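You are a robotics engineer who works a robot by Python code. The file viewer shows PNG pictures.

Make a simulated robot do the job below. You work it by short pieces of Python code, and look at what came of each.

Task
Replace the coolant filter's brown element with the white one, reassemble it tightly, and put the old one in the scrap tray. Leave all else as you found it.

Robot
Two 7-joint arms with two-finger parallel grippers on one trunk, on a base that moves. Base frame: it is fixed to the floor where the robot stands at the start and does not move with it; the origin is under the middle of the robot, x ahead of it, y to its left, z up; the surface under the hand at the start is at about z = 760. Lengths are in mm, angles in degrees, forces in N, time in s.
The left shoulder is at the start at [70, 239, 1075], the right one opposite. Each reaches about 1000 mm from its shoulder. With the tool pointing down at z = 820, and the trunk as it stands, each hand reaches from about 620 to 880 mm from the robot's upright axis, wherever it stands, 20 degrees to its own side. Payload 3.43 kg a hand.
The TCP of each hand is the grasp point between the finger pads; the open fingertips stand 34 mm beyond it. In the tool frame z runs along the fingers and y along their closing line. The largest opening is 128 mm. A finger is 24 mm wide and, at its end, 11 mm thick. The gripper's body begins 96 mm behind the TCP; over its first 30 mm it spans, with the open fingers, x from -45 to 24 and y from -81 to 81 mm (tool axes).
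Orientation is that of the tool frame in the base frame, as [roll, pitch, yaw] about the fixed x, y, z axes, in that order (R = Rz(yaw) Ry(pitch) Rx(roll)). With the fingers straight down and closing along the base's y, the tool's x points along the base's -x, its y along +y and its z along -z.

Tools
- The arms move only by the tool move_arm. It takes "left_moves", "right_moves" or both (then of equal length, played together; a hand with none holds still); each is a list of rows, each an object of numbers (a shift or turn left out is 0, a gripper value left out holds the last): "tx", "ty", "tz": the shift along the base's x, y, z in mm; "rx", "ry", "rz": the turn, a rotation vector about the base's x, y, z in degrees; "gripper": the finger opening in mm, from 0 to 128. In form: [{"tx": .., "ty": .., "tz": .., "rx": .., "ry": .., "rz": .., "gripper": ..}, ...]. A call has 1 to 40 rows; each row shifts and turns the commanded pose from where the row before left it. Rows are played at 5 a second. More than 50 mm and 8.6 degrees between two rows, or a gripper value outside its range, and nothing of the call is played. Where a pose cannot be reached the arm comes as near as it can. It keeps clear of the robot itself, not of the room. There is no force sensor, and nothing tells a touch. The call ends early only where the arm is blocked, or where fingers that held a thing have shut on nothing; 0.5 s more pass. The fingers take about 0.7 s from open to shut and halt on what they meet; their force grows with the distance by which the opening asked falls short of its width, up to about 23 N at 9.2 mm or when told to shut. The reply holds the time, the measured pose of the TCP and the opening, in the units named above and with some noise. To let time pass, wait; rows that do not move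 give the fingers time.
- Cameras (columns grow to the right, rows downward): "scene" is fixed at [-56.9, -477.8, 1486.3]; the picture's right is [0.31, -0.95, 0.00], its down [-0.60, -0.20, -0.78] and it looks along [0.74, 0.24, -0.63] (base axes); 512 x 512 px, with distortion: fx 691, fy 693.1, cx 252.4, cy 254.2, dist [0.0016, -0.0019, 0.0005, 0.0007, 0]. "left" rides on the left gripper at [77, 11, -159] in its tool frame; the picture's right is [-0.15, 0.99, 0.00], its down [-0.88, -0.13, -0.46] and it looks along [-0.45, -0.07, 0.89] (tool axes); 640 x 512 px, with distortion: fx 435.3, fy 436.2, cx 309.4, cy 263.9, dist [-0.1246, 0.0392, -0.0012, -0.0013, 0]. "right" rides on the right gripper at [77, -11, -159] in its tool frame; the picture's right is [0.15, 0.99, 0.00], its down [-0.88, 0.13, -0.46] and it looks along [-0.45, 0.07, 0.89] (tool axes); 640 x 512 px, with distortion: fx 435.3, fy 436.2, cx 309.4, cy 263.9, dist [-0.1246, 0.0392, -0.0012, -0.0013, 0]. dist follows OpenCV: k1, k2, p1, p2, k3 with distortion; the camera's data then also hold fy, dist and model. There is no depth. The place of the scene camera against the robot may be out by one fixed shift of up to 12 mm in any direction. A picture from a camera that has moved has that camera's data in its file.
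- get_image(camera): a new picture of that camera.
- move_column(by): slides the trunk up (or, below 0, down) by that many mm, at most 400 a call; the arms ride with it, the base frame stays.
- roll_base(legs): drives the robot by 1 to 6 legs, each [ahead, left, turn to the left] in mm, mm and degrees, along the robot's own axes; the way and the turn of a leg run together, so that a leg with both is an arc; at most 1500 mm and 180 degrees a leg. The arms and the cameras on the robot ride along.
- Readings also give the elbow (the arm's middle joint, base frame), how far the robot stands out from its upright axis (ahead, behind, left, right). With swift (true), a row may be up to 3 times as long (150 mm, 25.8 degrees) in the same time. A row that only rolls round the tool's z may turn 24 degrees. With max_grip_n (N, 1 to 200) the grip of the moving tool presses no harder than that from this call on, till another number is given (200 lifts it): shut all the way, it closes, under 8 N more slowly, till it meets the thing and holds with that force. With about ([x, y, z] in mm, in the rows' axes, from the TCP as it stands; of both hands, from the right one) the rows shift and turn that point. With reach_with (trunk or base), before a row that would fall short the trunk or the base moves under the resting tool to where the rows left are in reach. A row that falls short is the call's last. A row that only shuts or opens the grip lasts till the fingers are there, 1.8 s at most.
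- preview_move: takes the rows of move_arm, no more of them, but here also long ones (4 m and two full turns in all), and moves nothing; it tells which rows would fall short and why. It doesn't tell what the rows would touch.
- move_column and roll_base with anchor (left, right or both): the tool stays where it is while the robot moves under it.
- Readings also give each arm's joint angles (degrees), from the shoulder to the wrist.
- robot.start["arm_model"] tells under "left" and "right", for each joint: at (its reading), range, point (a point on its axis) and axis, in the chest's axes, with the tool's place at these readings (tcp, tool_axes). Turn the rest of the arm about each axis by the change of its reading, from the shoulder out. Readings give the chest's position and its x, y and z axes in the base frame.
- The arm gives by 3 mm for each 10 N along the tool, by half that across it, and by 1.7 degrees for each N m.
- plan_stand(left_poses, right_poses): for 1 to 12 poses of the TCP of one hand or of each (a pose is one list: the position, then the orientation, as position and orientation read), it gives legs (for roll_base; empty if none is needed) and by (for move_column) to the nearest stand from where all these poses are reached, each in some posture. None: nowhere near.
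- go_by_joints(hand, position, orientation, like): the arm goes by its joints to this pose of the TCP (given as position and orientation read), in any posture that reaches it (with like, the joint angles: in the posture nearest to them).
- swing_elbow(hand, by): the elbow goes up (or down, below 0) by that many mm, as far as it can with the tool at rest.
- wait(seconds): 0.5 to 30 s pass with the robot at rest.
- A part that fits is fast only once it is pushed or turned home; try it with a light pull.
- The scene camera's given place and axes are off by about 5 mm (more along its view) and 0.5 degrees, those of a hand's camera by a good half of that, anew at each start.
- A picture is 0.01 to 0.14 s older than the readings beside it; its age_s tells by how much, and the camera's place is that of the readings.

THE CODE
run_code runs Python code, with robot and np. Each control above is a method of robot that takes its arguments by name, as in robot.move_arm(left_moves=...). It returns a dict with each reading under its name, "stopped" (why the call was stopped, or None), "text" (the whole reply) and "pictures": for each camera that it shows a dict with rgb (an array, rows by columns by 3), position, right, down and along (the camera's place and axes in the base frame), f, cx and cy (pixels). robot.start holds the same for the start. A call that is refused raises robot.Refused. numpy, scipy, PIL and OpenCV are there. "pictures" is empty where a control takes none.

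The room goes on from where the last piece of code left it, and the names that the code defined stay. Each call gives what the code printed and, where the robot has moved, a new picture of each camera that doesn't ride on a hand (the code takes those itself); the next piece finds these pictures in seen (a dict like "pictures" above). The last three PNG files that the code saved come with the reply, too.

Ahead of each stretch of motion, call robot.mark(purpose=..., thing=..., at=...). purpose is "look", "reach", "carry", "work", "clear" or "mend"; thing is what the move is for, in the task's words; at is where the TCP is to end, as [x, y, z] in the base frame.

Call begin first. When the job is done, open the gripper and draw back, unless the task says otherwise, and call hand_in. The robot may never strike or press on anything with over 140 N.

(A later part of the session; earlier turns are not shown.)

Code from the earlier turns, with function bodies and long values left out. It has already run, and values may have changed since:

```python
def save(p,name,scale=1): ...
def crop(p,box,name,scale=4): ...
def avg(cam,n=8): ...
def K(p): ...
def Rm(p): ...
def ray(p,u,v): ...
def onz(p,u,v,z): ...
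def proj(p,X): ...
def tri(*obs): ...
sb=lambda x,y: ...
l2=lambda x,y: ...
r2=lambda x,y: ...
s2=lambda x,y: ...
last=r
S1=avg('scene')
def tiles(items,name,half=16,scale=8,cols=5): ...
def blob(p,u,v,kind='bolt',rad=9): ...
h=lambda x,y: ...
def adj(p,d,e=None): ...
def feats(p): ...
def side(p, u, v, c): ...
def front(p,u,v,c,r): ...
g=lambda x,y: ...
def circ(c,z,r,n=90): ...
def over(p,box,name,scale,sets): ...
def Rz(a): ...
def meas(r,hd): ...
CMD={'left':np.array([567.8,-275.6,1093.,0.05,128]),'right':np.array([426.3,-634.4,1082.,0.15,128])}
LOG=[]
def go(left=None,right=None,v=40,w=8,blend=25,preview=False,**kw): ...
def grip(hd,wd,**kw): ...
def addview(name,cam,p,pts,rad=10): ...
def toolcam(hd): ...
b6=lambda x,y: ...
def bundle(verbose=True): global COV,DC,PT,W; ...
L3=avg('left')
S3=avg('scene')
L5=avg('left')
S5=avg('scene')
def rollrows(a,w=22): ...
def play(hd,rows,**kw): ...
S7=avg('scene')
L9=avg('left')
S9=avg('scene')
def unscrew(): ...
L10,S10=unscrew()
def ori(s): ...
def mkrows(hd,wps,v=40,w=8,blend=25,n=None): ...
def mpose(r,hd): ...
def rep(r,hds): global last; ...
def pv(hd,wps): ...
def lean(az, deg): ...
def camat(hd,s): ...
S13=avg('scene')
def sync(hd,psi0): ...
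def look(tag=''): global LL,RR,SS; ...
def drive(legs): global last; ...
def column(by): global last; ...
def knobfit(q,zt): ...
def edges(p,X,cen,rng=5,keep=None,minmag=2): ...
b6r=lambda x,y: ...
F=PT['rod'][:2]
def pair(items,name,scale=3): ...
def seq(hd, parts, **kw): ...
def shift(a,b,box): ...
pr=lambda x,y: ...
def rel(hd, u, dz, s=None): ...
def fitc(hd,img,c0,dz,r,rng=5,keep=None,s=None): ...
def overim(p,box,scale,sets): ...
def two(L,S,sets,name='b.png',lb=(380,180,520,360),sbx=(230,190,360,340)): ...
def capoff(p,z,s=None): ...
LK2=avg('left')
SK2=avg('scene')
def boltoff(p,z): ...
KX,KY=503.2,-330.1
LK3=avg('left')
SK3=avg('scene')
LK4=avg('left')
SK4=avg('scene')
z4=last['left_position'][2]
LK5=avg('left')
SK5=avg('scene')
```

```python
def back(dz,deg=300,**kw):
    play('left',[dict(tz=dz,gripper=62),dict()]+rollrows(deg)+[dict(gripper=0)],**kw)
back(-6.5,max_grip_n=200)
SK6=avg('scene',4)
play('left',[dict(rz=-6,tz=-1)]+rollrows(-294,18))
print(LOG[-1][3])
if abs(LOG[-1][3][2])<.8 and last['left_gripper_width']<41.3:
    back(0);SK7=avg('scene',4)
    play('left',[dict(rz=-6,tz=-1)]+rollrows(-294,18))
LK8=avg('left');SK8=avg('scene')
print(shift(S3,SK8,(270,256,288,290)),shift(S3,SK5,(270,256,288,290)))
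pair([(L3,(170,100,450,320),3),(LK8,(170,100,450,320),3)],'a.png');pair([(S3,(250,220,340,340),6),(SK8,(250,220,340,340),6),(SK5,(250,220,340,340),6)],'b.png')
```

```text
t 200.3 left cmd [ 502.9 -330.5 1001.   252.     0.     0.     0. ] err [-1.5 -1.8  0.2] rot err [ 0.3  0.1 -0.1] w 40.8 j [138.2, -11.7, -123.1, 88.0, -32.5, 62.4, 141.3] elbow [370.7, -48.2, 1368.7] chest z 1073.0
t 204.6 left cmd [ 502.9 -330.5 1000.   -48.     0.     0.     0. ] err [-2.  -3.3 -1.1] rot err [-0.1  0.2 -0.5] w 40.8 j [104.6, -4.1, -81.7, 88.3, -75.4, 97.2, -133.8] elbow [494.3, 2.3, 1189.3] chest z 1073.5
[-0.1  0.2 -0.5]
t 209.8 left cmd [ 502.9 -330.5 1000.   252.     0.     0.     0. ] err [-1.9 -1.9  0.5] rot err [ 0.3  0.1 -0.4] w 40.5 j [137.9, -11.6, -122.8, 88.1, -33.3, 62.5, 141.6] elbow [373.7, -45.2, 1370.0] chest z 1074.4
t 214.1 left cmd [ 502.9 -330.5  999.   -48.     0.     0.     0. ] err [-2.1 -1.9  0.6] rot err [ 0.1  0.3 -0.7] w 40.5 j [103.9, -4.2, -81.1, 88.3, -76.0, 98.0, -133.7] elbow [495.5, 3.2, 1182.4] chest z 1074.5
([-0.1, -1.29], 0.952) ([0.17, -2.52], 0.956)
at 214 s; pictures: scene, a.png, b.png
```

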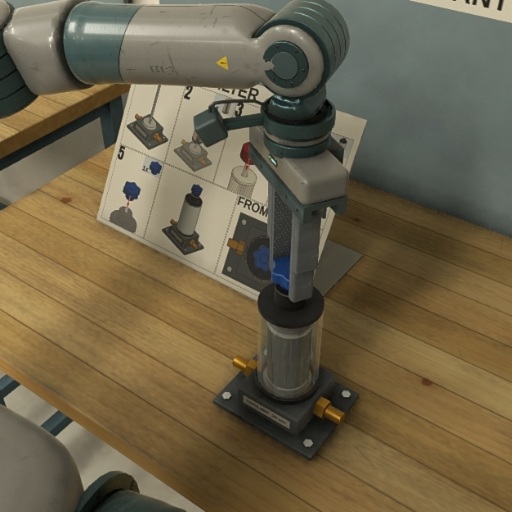

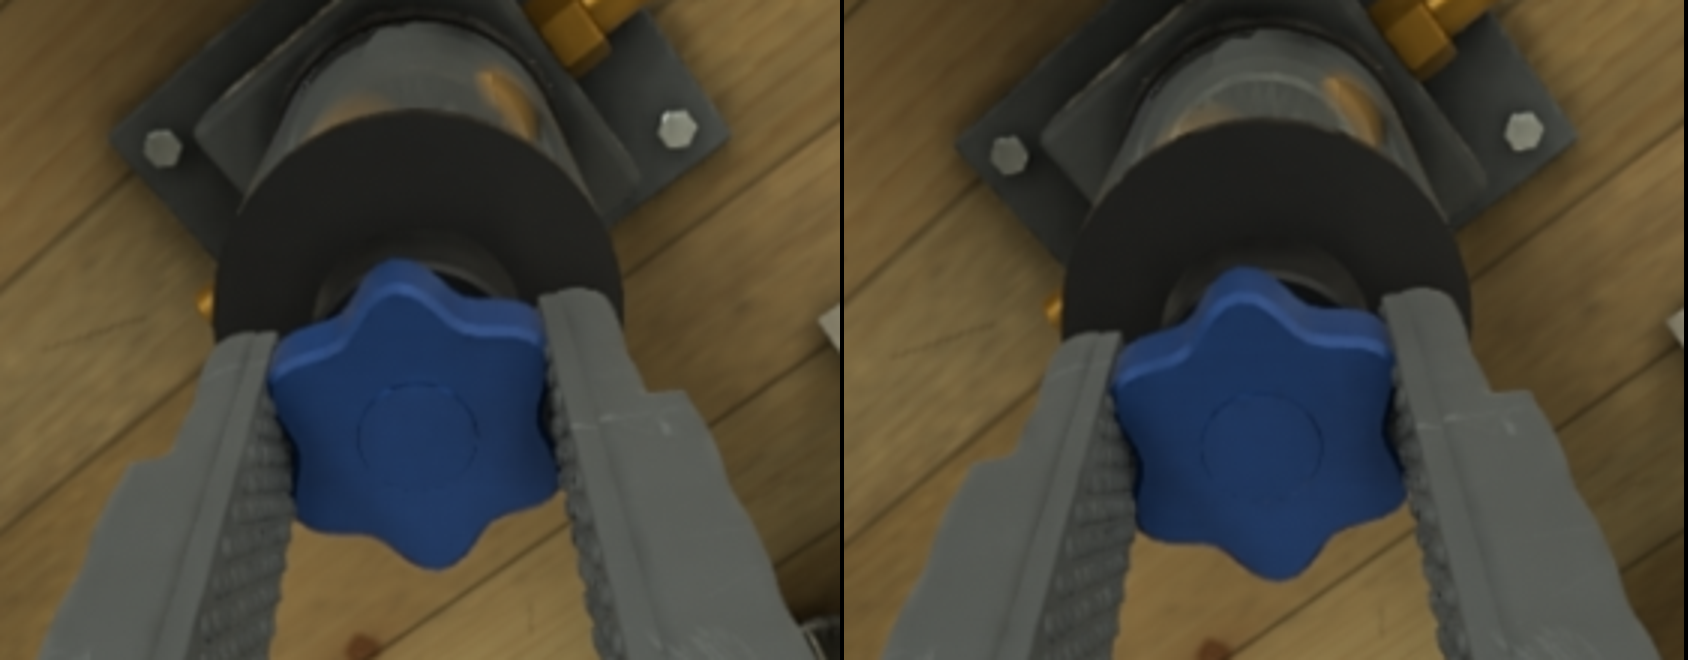

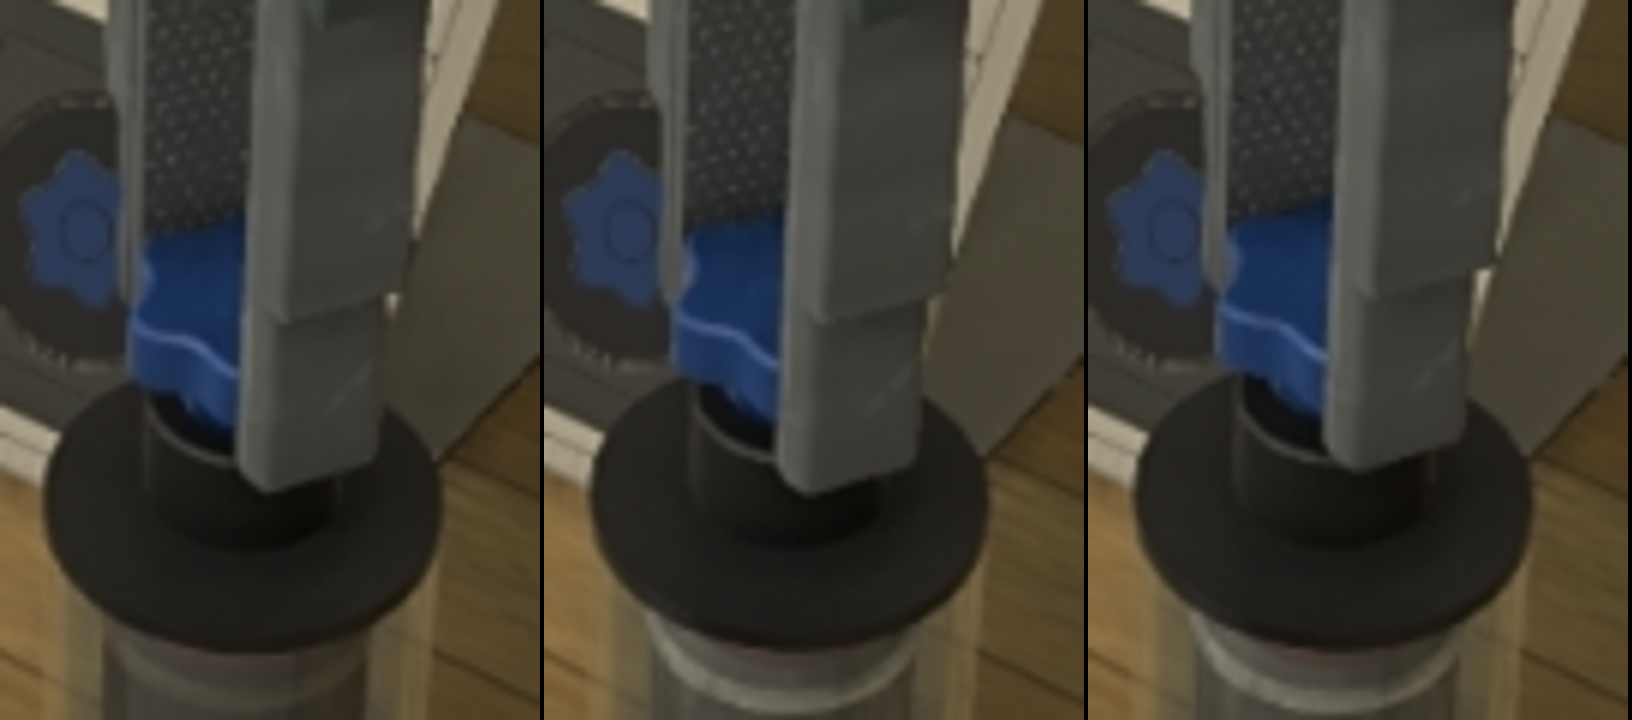

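```python
back(0)
play('left',[dict(rz=-6,tz=-1)]+rollrows(-294,18))
LK9=avg('left');SK9=avg('scene')
print(shift(S3,SK9,(270,256,288,290)))
if LOG[-1][3][2]<.3 and last['left_gripper_width']<41.3:
    back(0);LK10=avg('left');SK10=avg('scene')
    print([shift(s,SK10,(292,252,313,290)) for s in (S5,S7,S9,S10)])
pair([(L3,(170,100,450,320),3),(LK9,(170,100,450,320),3)],'a.png');pair([(S3,(250,220,340,340),6),(SK9,(250,220,340,340),6),(SK8,(250,220,340,340),6)],'b.png')
```

```text
t 219.3 left cmd [ 502.9 -330.5  999.   252.     0.     0.     0. ] err [-0.6 -3.2  0.3] rot err [ 0.3  0.3 -0.1] w 40.5 j [136.4, -10.9, -121.3, 88.0, -35.2, 63.4, 143.1] elbow [381.6, -38.7, 1363.5] chest z 1074.7
t 223.7 left cmd [ 502.9 -330.5  998.   -48.     0.     0.     0. ] err [-2.5 -3.3 -0.9] rot err [-0.1  0.4 -0.6] w 40.6 j [104.3, -4.0, -81.5, 88.4, -75.7, 97.3, -133.9] elbow [492.7, 4.9, 1182.9] chest z 1073.5
([0.16, -0.54], 0.975)
t 228.7 left cmd [ 502.9 -330.5  998.   252.     0.     0.     0. ] err [-0.9 -2.8  1.4] rot err [ 0.2  0.3 -0.1] w 40.8 j [135.7, -10.4, -120.4, 88.0, -36.6, 63.9, 144.2] elbow [385.5, -39.5, 1363.4] chest z 1075.7
[([-0.23, 0.9], 0.968), ([-0.33, 1.51], 0.928), ([-0.33, 1.71], 0.917), ([-0.36, 1.88], 0.865)]
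at 229 s; pictures: scene, a.png, b.png
```

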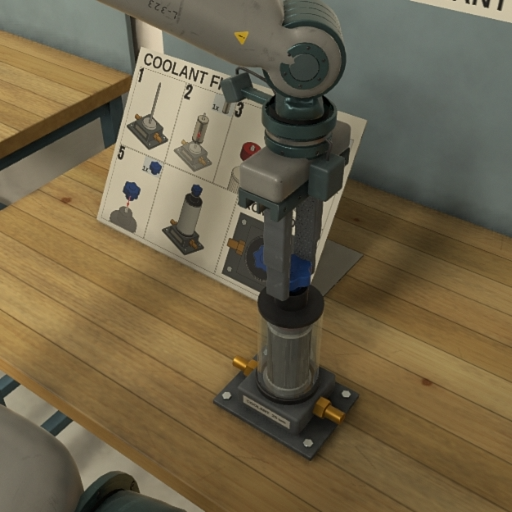

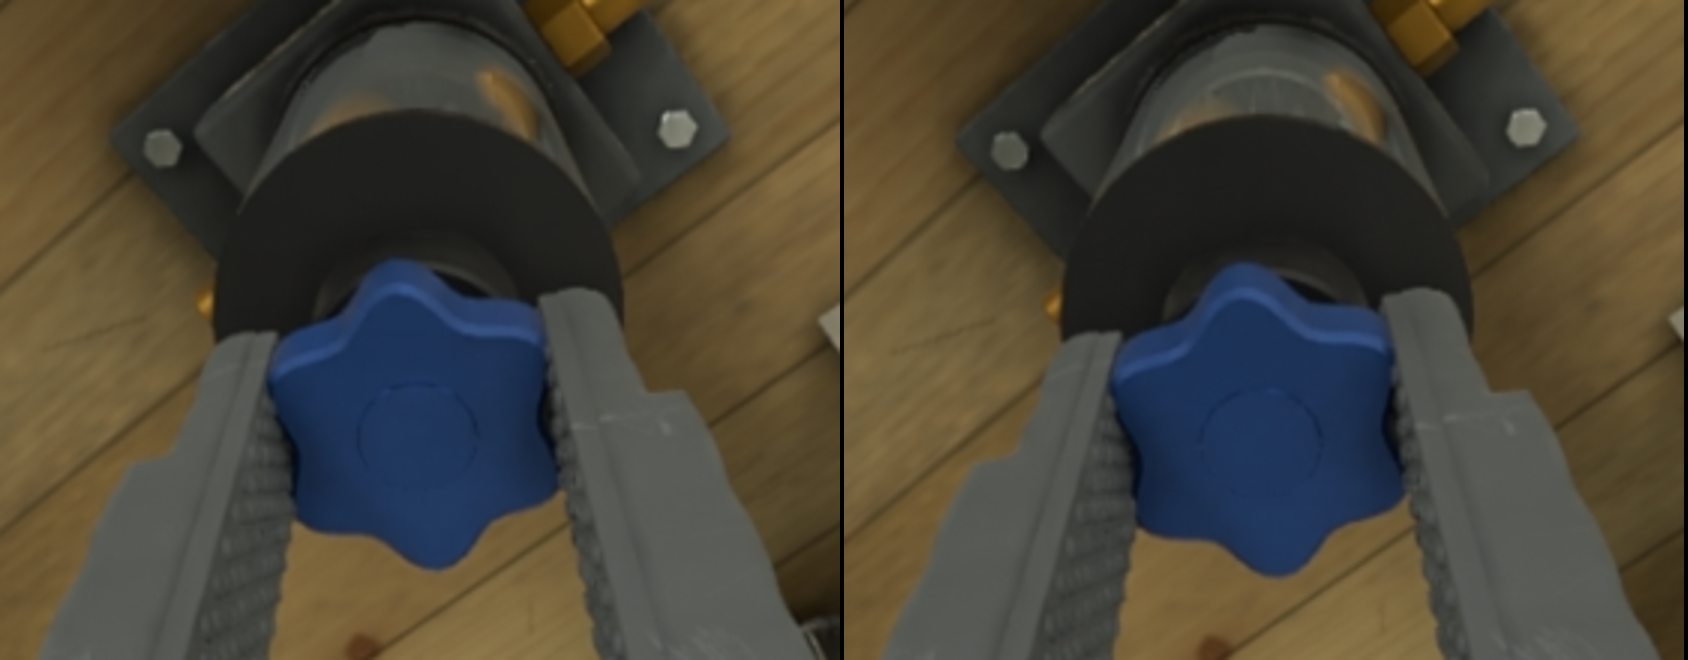

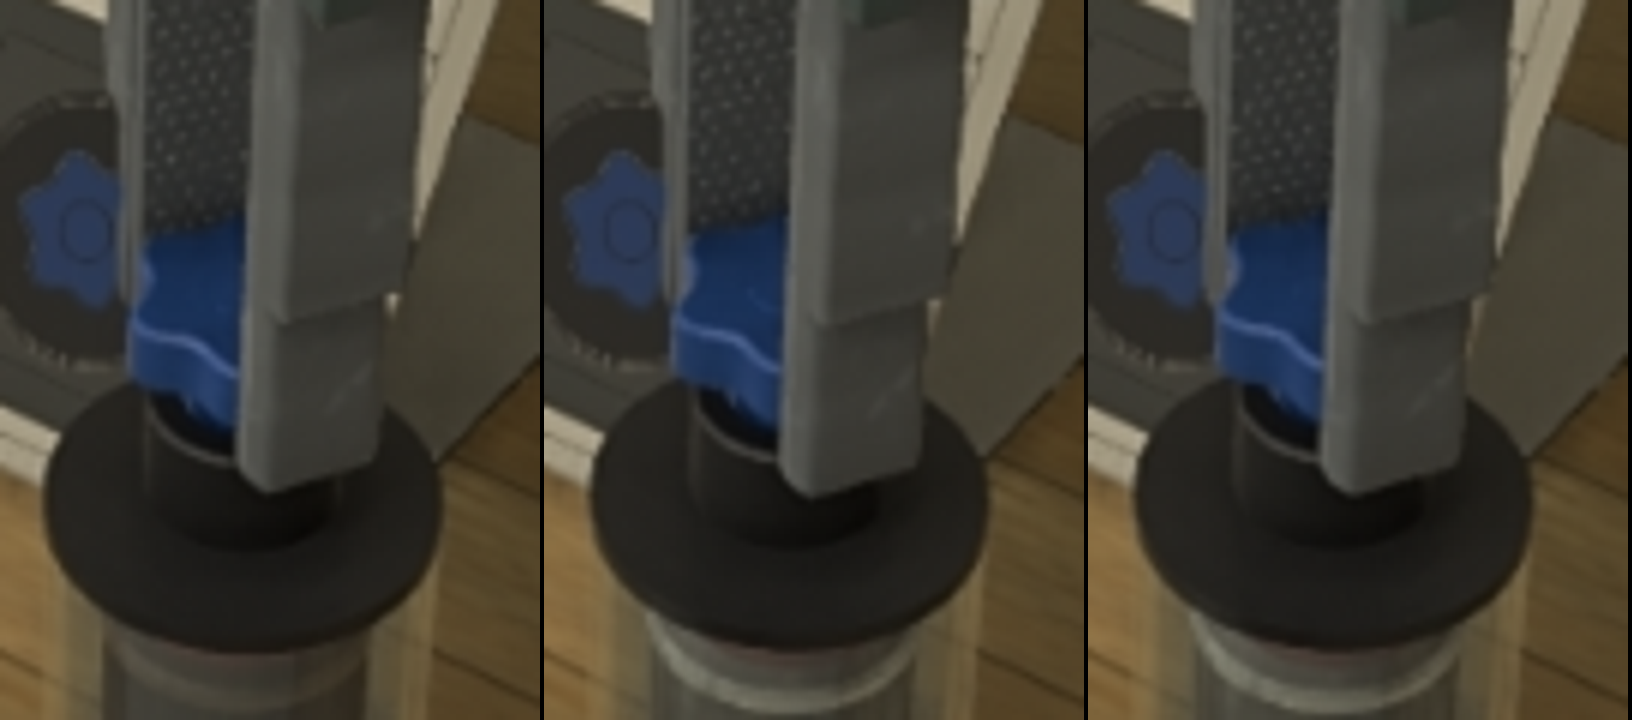

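```python
def resist(): return LOG[-1][3][2]>.7 or last['left_gripper_width']>41.6
play('left',[dict(rz=-5,tz=-.6)]+rollrows(-135,15))
while not resist() and CMD['left'][3]>-60:
    play('left',[dict(rz=-6),dict(rz=-8),dict(rz=-6)])
LK11=avg('left');SK11=avg('scene')
pair([(LK10,(170,100,450,320),3),(LK11,(170,100,450,320),3)],'a.png');pair([(S3,(250,220,340,340),6),(SK11,(250,220,340,340),6)],'b.png')
```

```text
t 231.6 left cmd [ 502.9 -330.5  997.4  112.     0.     0.     0. ] err [-1.1 -3.3  1.5] rot err [ 0.1 -0.4 -0.3] w 40.8 j [117.3, -4.0, -97.2, 88.6, -62.8, 82.2, 21.0] elbow [465.3, 6.5, 1266.5] chest z 1075.2
t 232.7 left cmd [ 502.9 -330.5  997.4   92.     0.     0.     0. ] err [-1.2 -3.3  1.5] rot err [-0.1 -0.4 -0.3] w 40.8 j [115.0, -3.7, -94.5, 88.7, -65.3, 84.7, 2.3] elbow [470.6, 6.7, 1252.1] chest z 1075.1
t 233.8 left cmd [ 502.9 -330.5  997.4   72.     0.     0.     0. ] err [-2.  -3.7  1.5] rot err [-0.2 -0.3 -0.3] w 40.8 j [112.9, -3.5, -91.8, 88.9, -67.6, 87.0, -16.4] elbow [475.4, 7.0, 1236.6] chest z 1075.2
t 234.9 left cmd [ 502.9 -330.5  997.4   52.     0.     0.     0. ] err [-2.1 -3.6  1.4] rot err [-0.3 -0.3 -0.1] w 40.7 j [110.8, -3.4, -89.4, 88.9, -69.6, 89.3, -35.5] elbow [480.9, 9.8, 1226.8] chest z 1075.2
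t 236.0 left cmd [ 502.9 -330.5  997.4   32.     0.     0.     0. ] err [-2.1 -3.5  1.3] rot err [-0.4 -0.1 -0.2] w 40.7 j [109.5, -3.4, -87.7, 88.8, -70.8, 90.9, -55.0] elbow [485.5, 6.6, 1217.8] chest z 1073.0
t 237.1 left cmd [ 502.9 -330.5  997.4   12.     0.     0.     0. ] err [-2.1 -3.4  1.3] rot err [-0.5 -0.  -0.5] w 40.7 j [107.7, -3.5, -85.6, 88.7, -72.5, 93.0, -74.6] elbow [487.3, 8.4, 1202.7] chest z 1073.0
t 238.2 left cmd [ 502.9 -330.5  997.4   -8.     0.     0.     0. ] err [-2.  -3.3  1.2] rot err [-0.4  0.2  0.5] w 40.7 j [106.1, -3.6, -83.7, 88.6, -74.0, 94.9, -93.3] elbow [494.8, 6.1, 1195.5] chest z 1073.0
t 239.3 left cmd [ 502.9 -330.5  997.4  -28.     0.     0.     0. ] err [-1.7 -3.5  1.2] rot err [-0.4  0.2  1.8] w 40.8 j [105.2, -3.8, -82.7, 88.5, -74.8, 96.0, -111.8] elbow [490.7, 5.9, 1189.0] chest z 1073.3
at 239 s; pictures: scene, a.png, b.png
```

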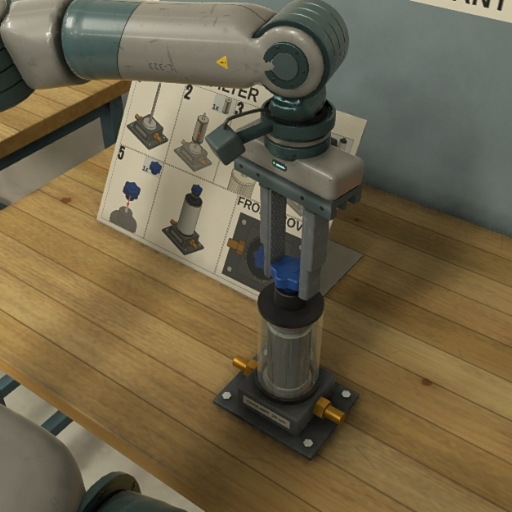

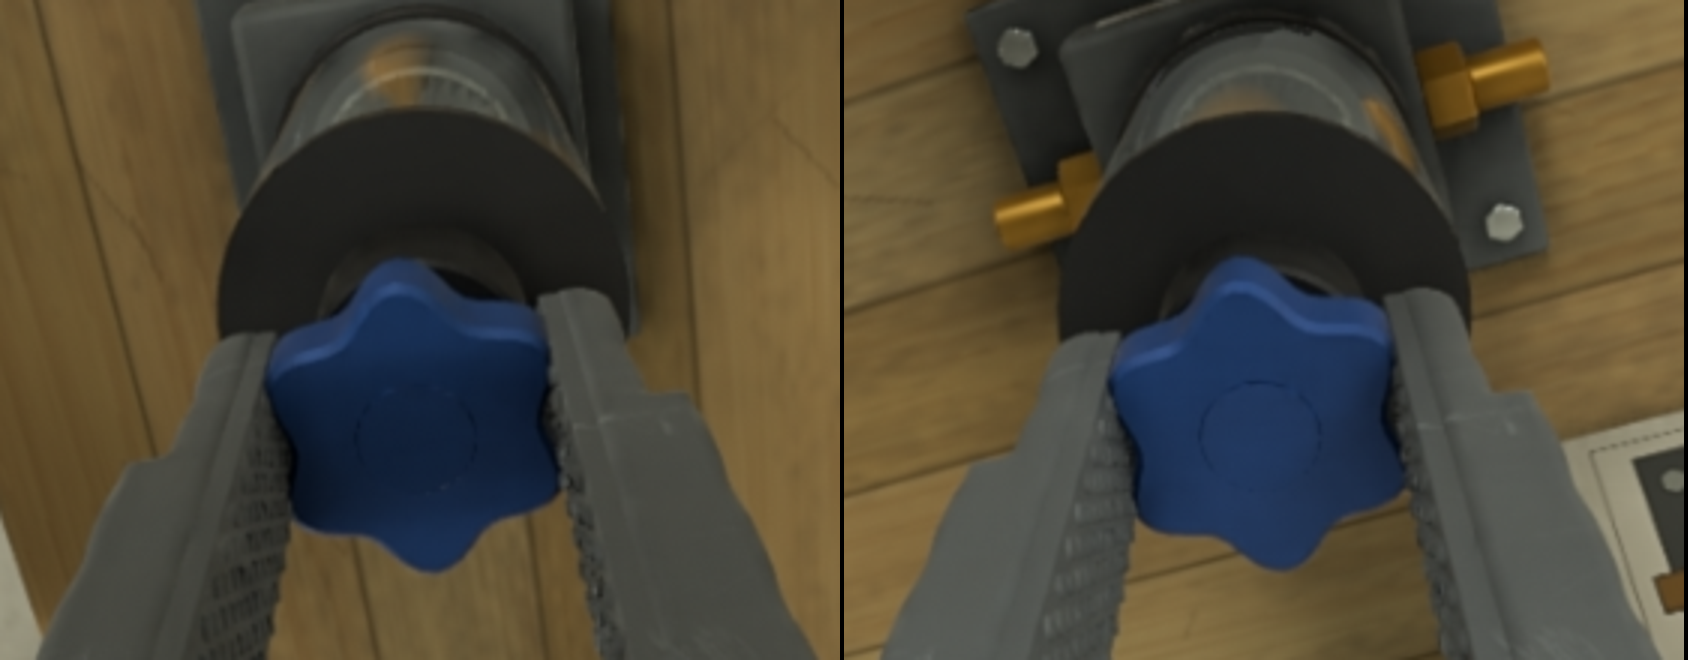

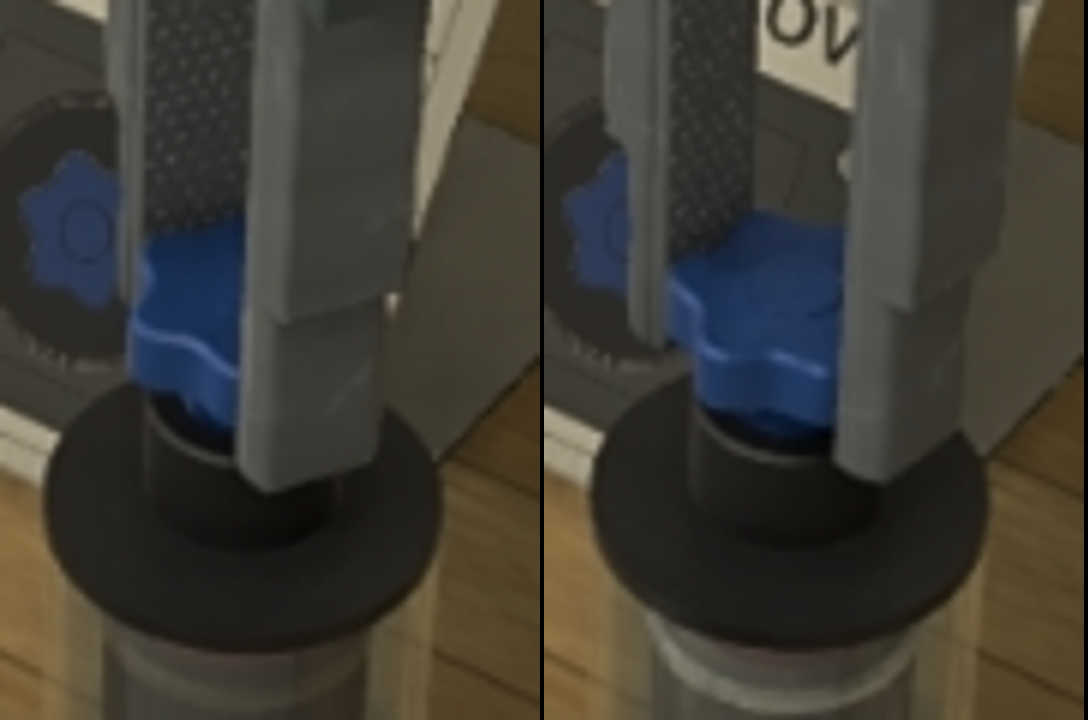

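```python
play('left',[dict(rz=-4),dict(rz=-4),dict(rz=-4)])
LK12=avg('left');SK12=avg('scene')
print([knobfit(adj(p,DC['left']),985.7) for p in (LK10,LK11,LK12)])
pair([(LK11,(170,100,450,320),3),(LK12,(170,100,450,320),3)],'a.png')
```

```text
t 240.3 left cmd [ 502.9 -330.5  997.4  -40.     0.     0.     0. ] err [-0.2 -5.4  0.5] rot err [-0.6  0.   2. ] w 43.4 j [104.4, -3.9, -81.6, 88.4, -75.9, 96.8, -123.5] elbow [494.2, 5.7, 1183.4] chest z 1074.7
[(array([ 501. , -332.4]), np.float64(22.584394178482825), np.float64(11.569302769975927)), (array([ 502.9, -333.7]), np.float64(22.635093972156987), np.float64(-25.93380677535313)), (array([ 502.1, -333.7]), np.float64(22.666945873783575), np.float64(29.77431590400363))]
at 240 s; pictures: scene, a.png
```

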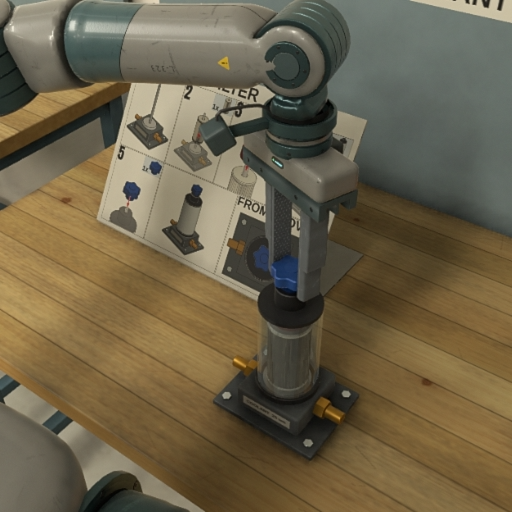

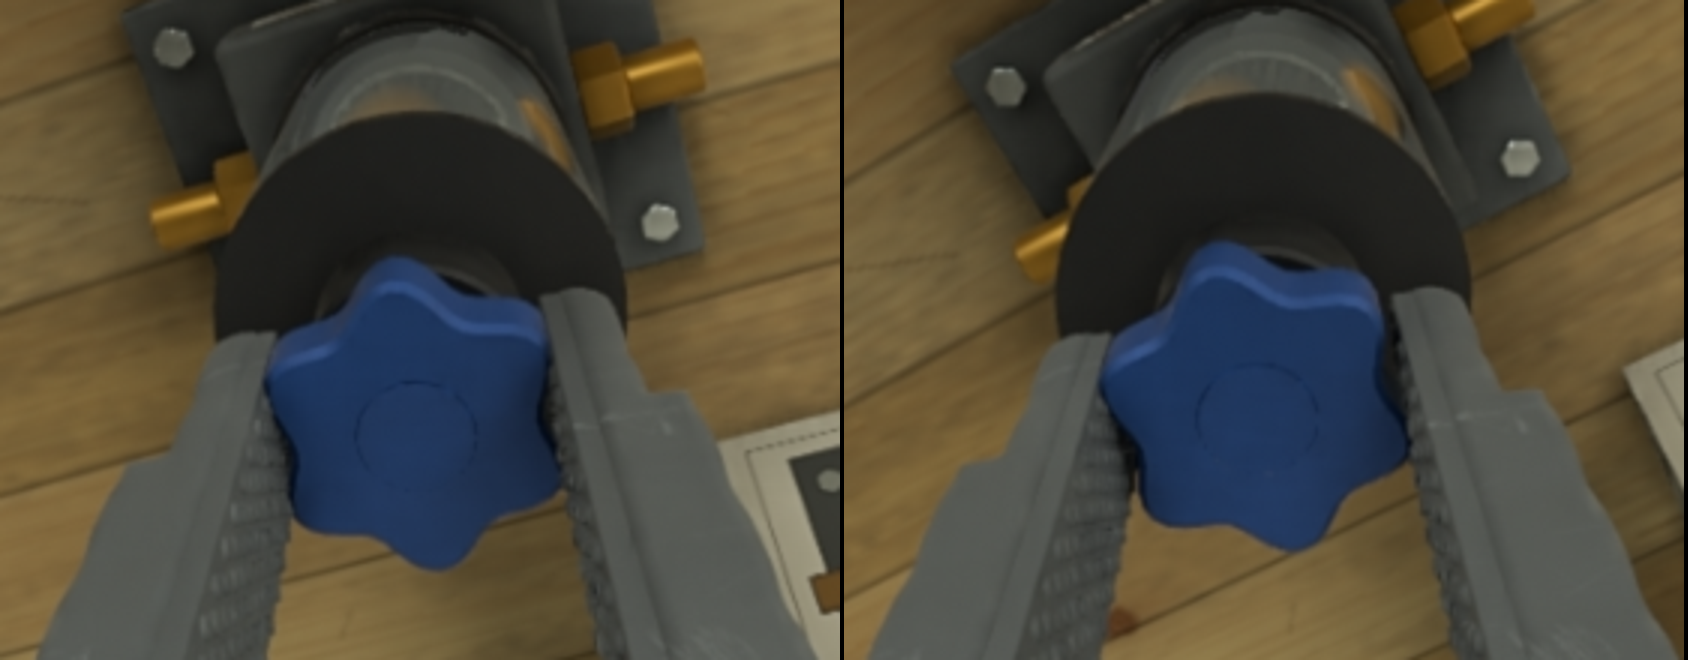

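```python
robot.mark(purpose="clear",thing="blue knob of the coolant filter",at=[490,-200,1100])
grip('left',72)
go(left=[(502.9,-330.5,1080,None,90),(490,-200,1100,None,110)],v=30,blend=25)
LF=avg('left');SF=avg('scene');RF=avg('right')
print('knob',knobfit(adj(LF,DC['left']),985.7))
save(LF,'left.png',2);crop(RF,(340,160,640,380),'right.png',3)
pair([(S1,(230,240,350,420),6),(SF,(230,240,350,420),6)],'b.png')
print('card',shift(S13,SF,(100,110,180,240)),'plate',shift(S13,SF,(215,385,255,420)))
q=adj(RF,DC['right']);print('tray corners',onz(q,600/1.5,283/1.5,798),onz(q,866/1.5,340/1.5,798))
```

```text
t 241.1 left cmd [ 502.9 -330.5  997.4  -40.    72.     0.     0. ] err [-0.5 -4.   0.7] rot err [ 0.   0.4 -0.1] w 71.4 j [104.3, -4.2, -81.6, 88.2, -75.7, 97.4, -125.4] elbow [494.1, 0.9, 1186.8] chest z 1073.2
t 243.6 left cmd [ 490. -200. 1100.  -40.  110.    0.    0.] err [-1.3 -1.3  0.9] rot err [-0.   0.1 -0.3] w 111.3 j [116.4, 12.8, -81.1, 99.1, -61.8, 99.3, -129.2] elbow [461.7, 131.8, 1266.4] chest z 1074.4
knob (array([ 501.3, -331.6]), np.float64(23.295749671801946), np.float64(-29.574946525723927))
card ([-0.21, 0.06], 0.729) plate ([0.17, 0.12], 0.952)
tray corners [ 555.6 -745.6  798. ] [ 748.9 -816.1  798. ]
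at 244 s; pictures: scene, left.png, right.png, b.png
```

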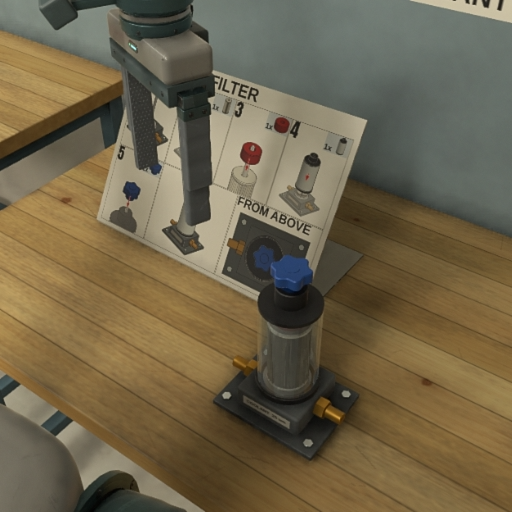

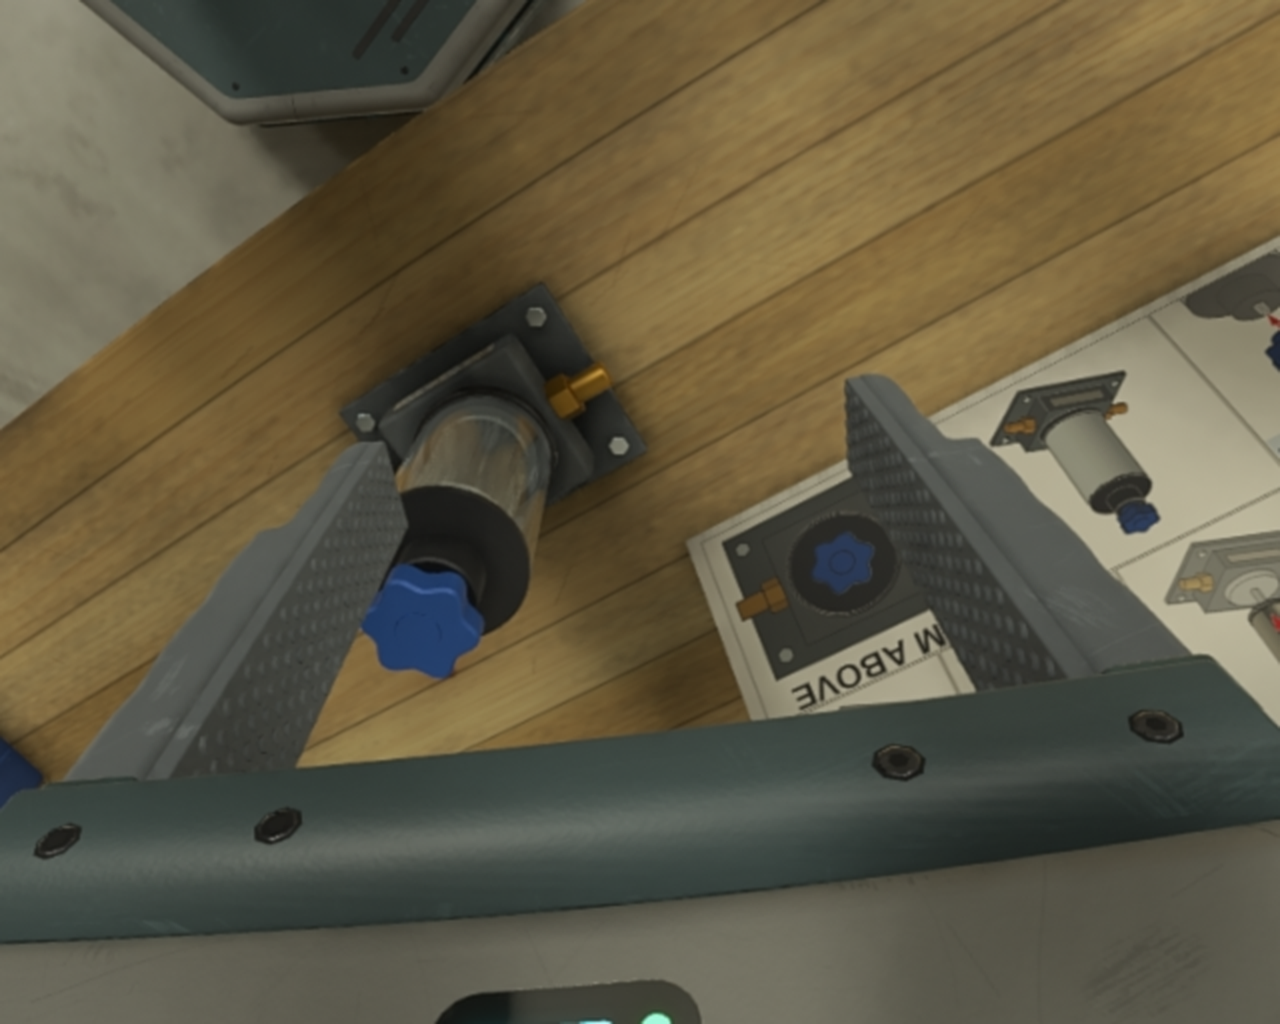

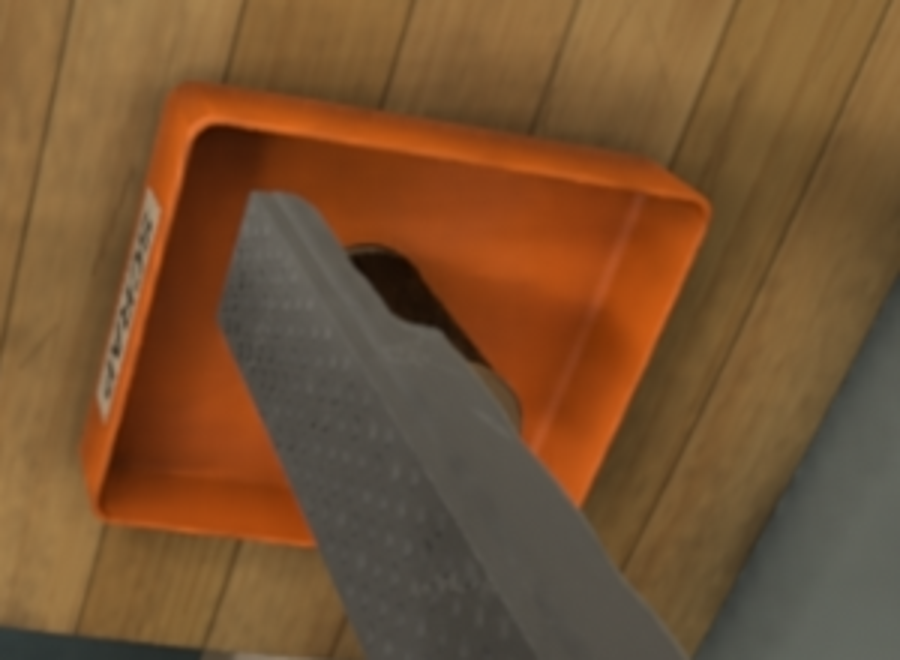

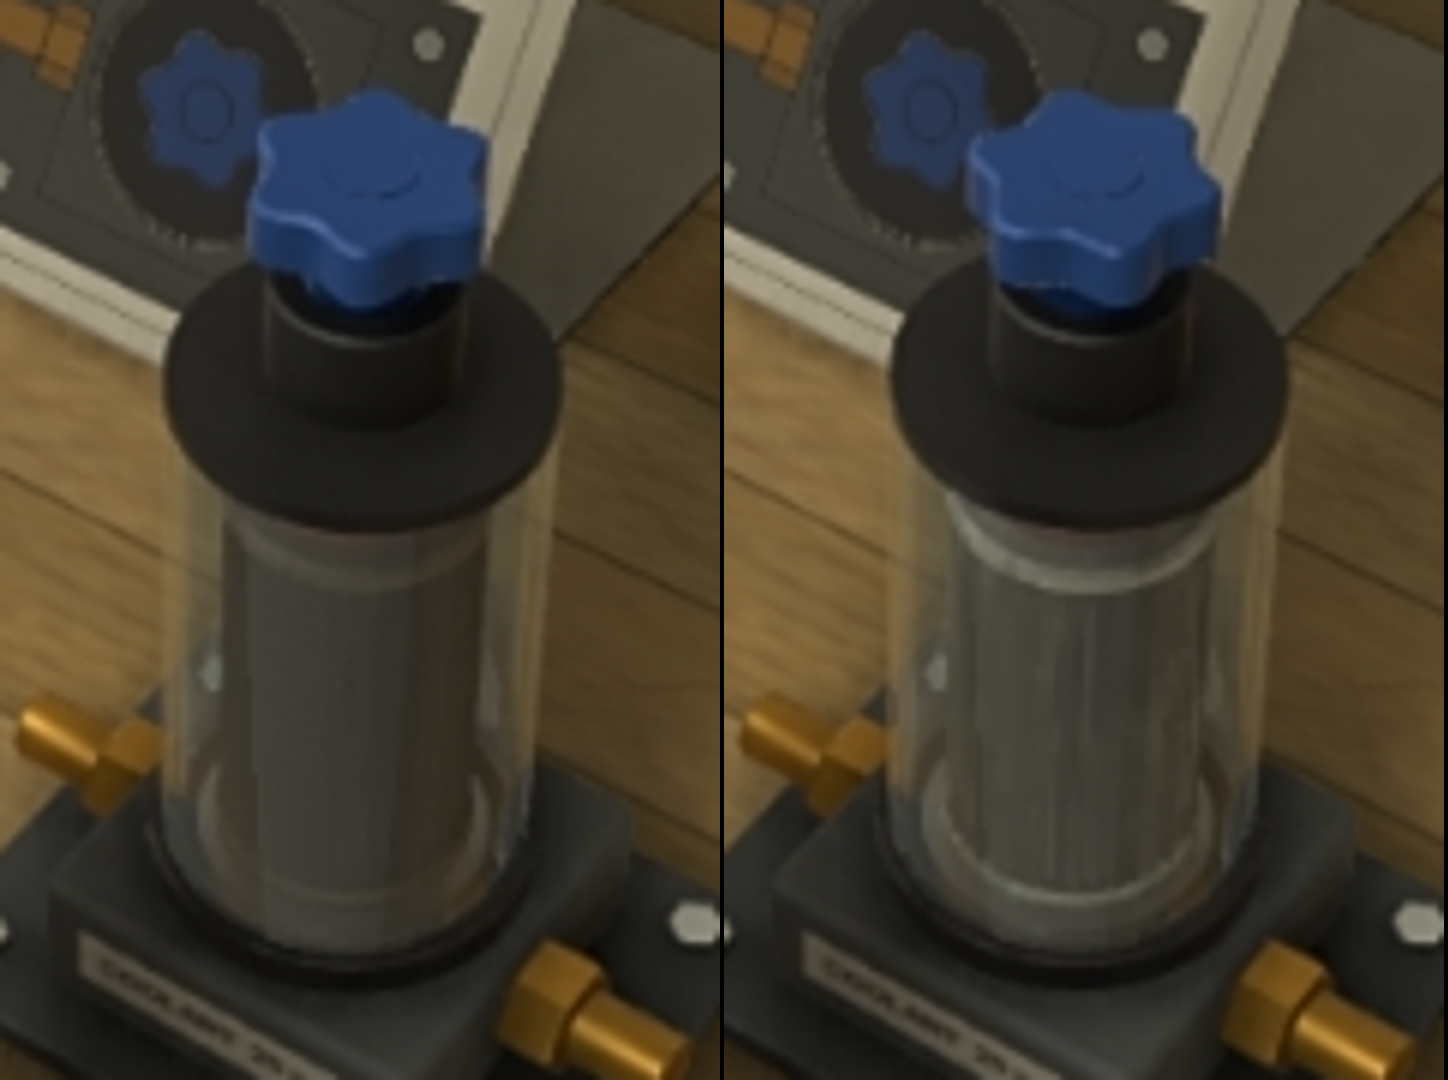

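Request:
hand_in()

```text
Handed in.
```

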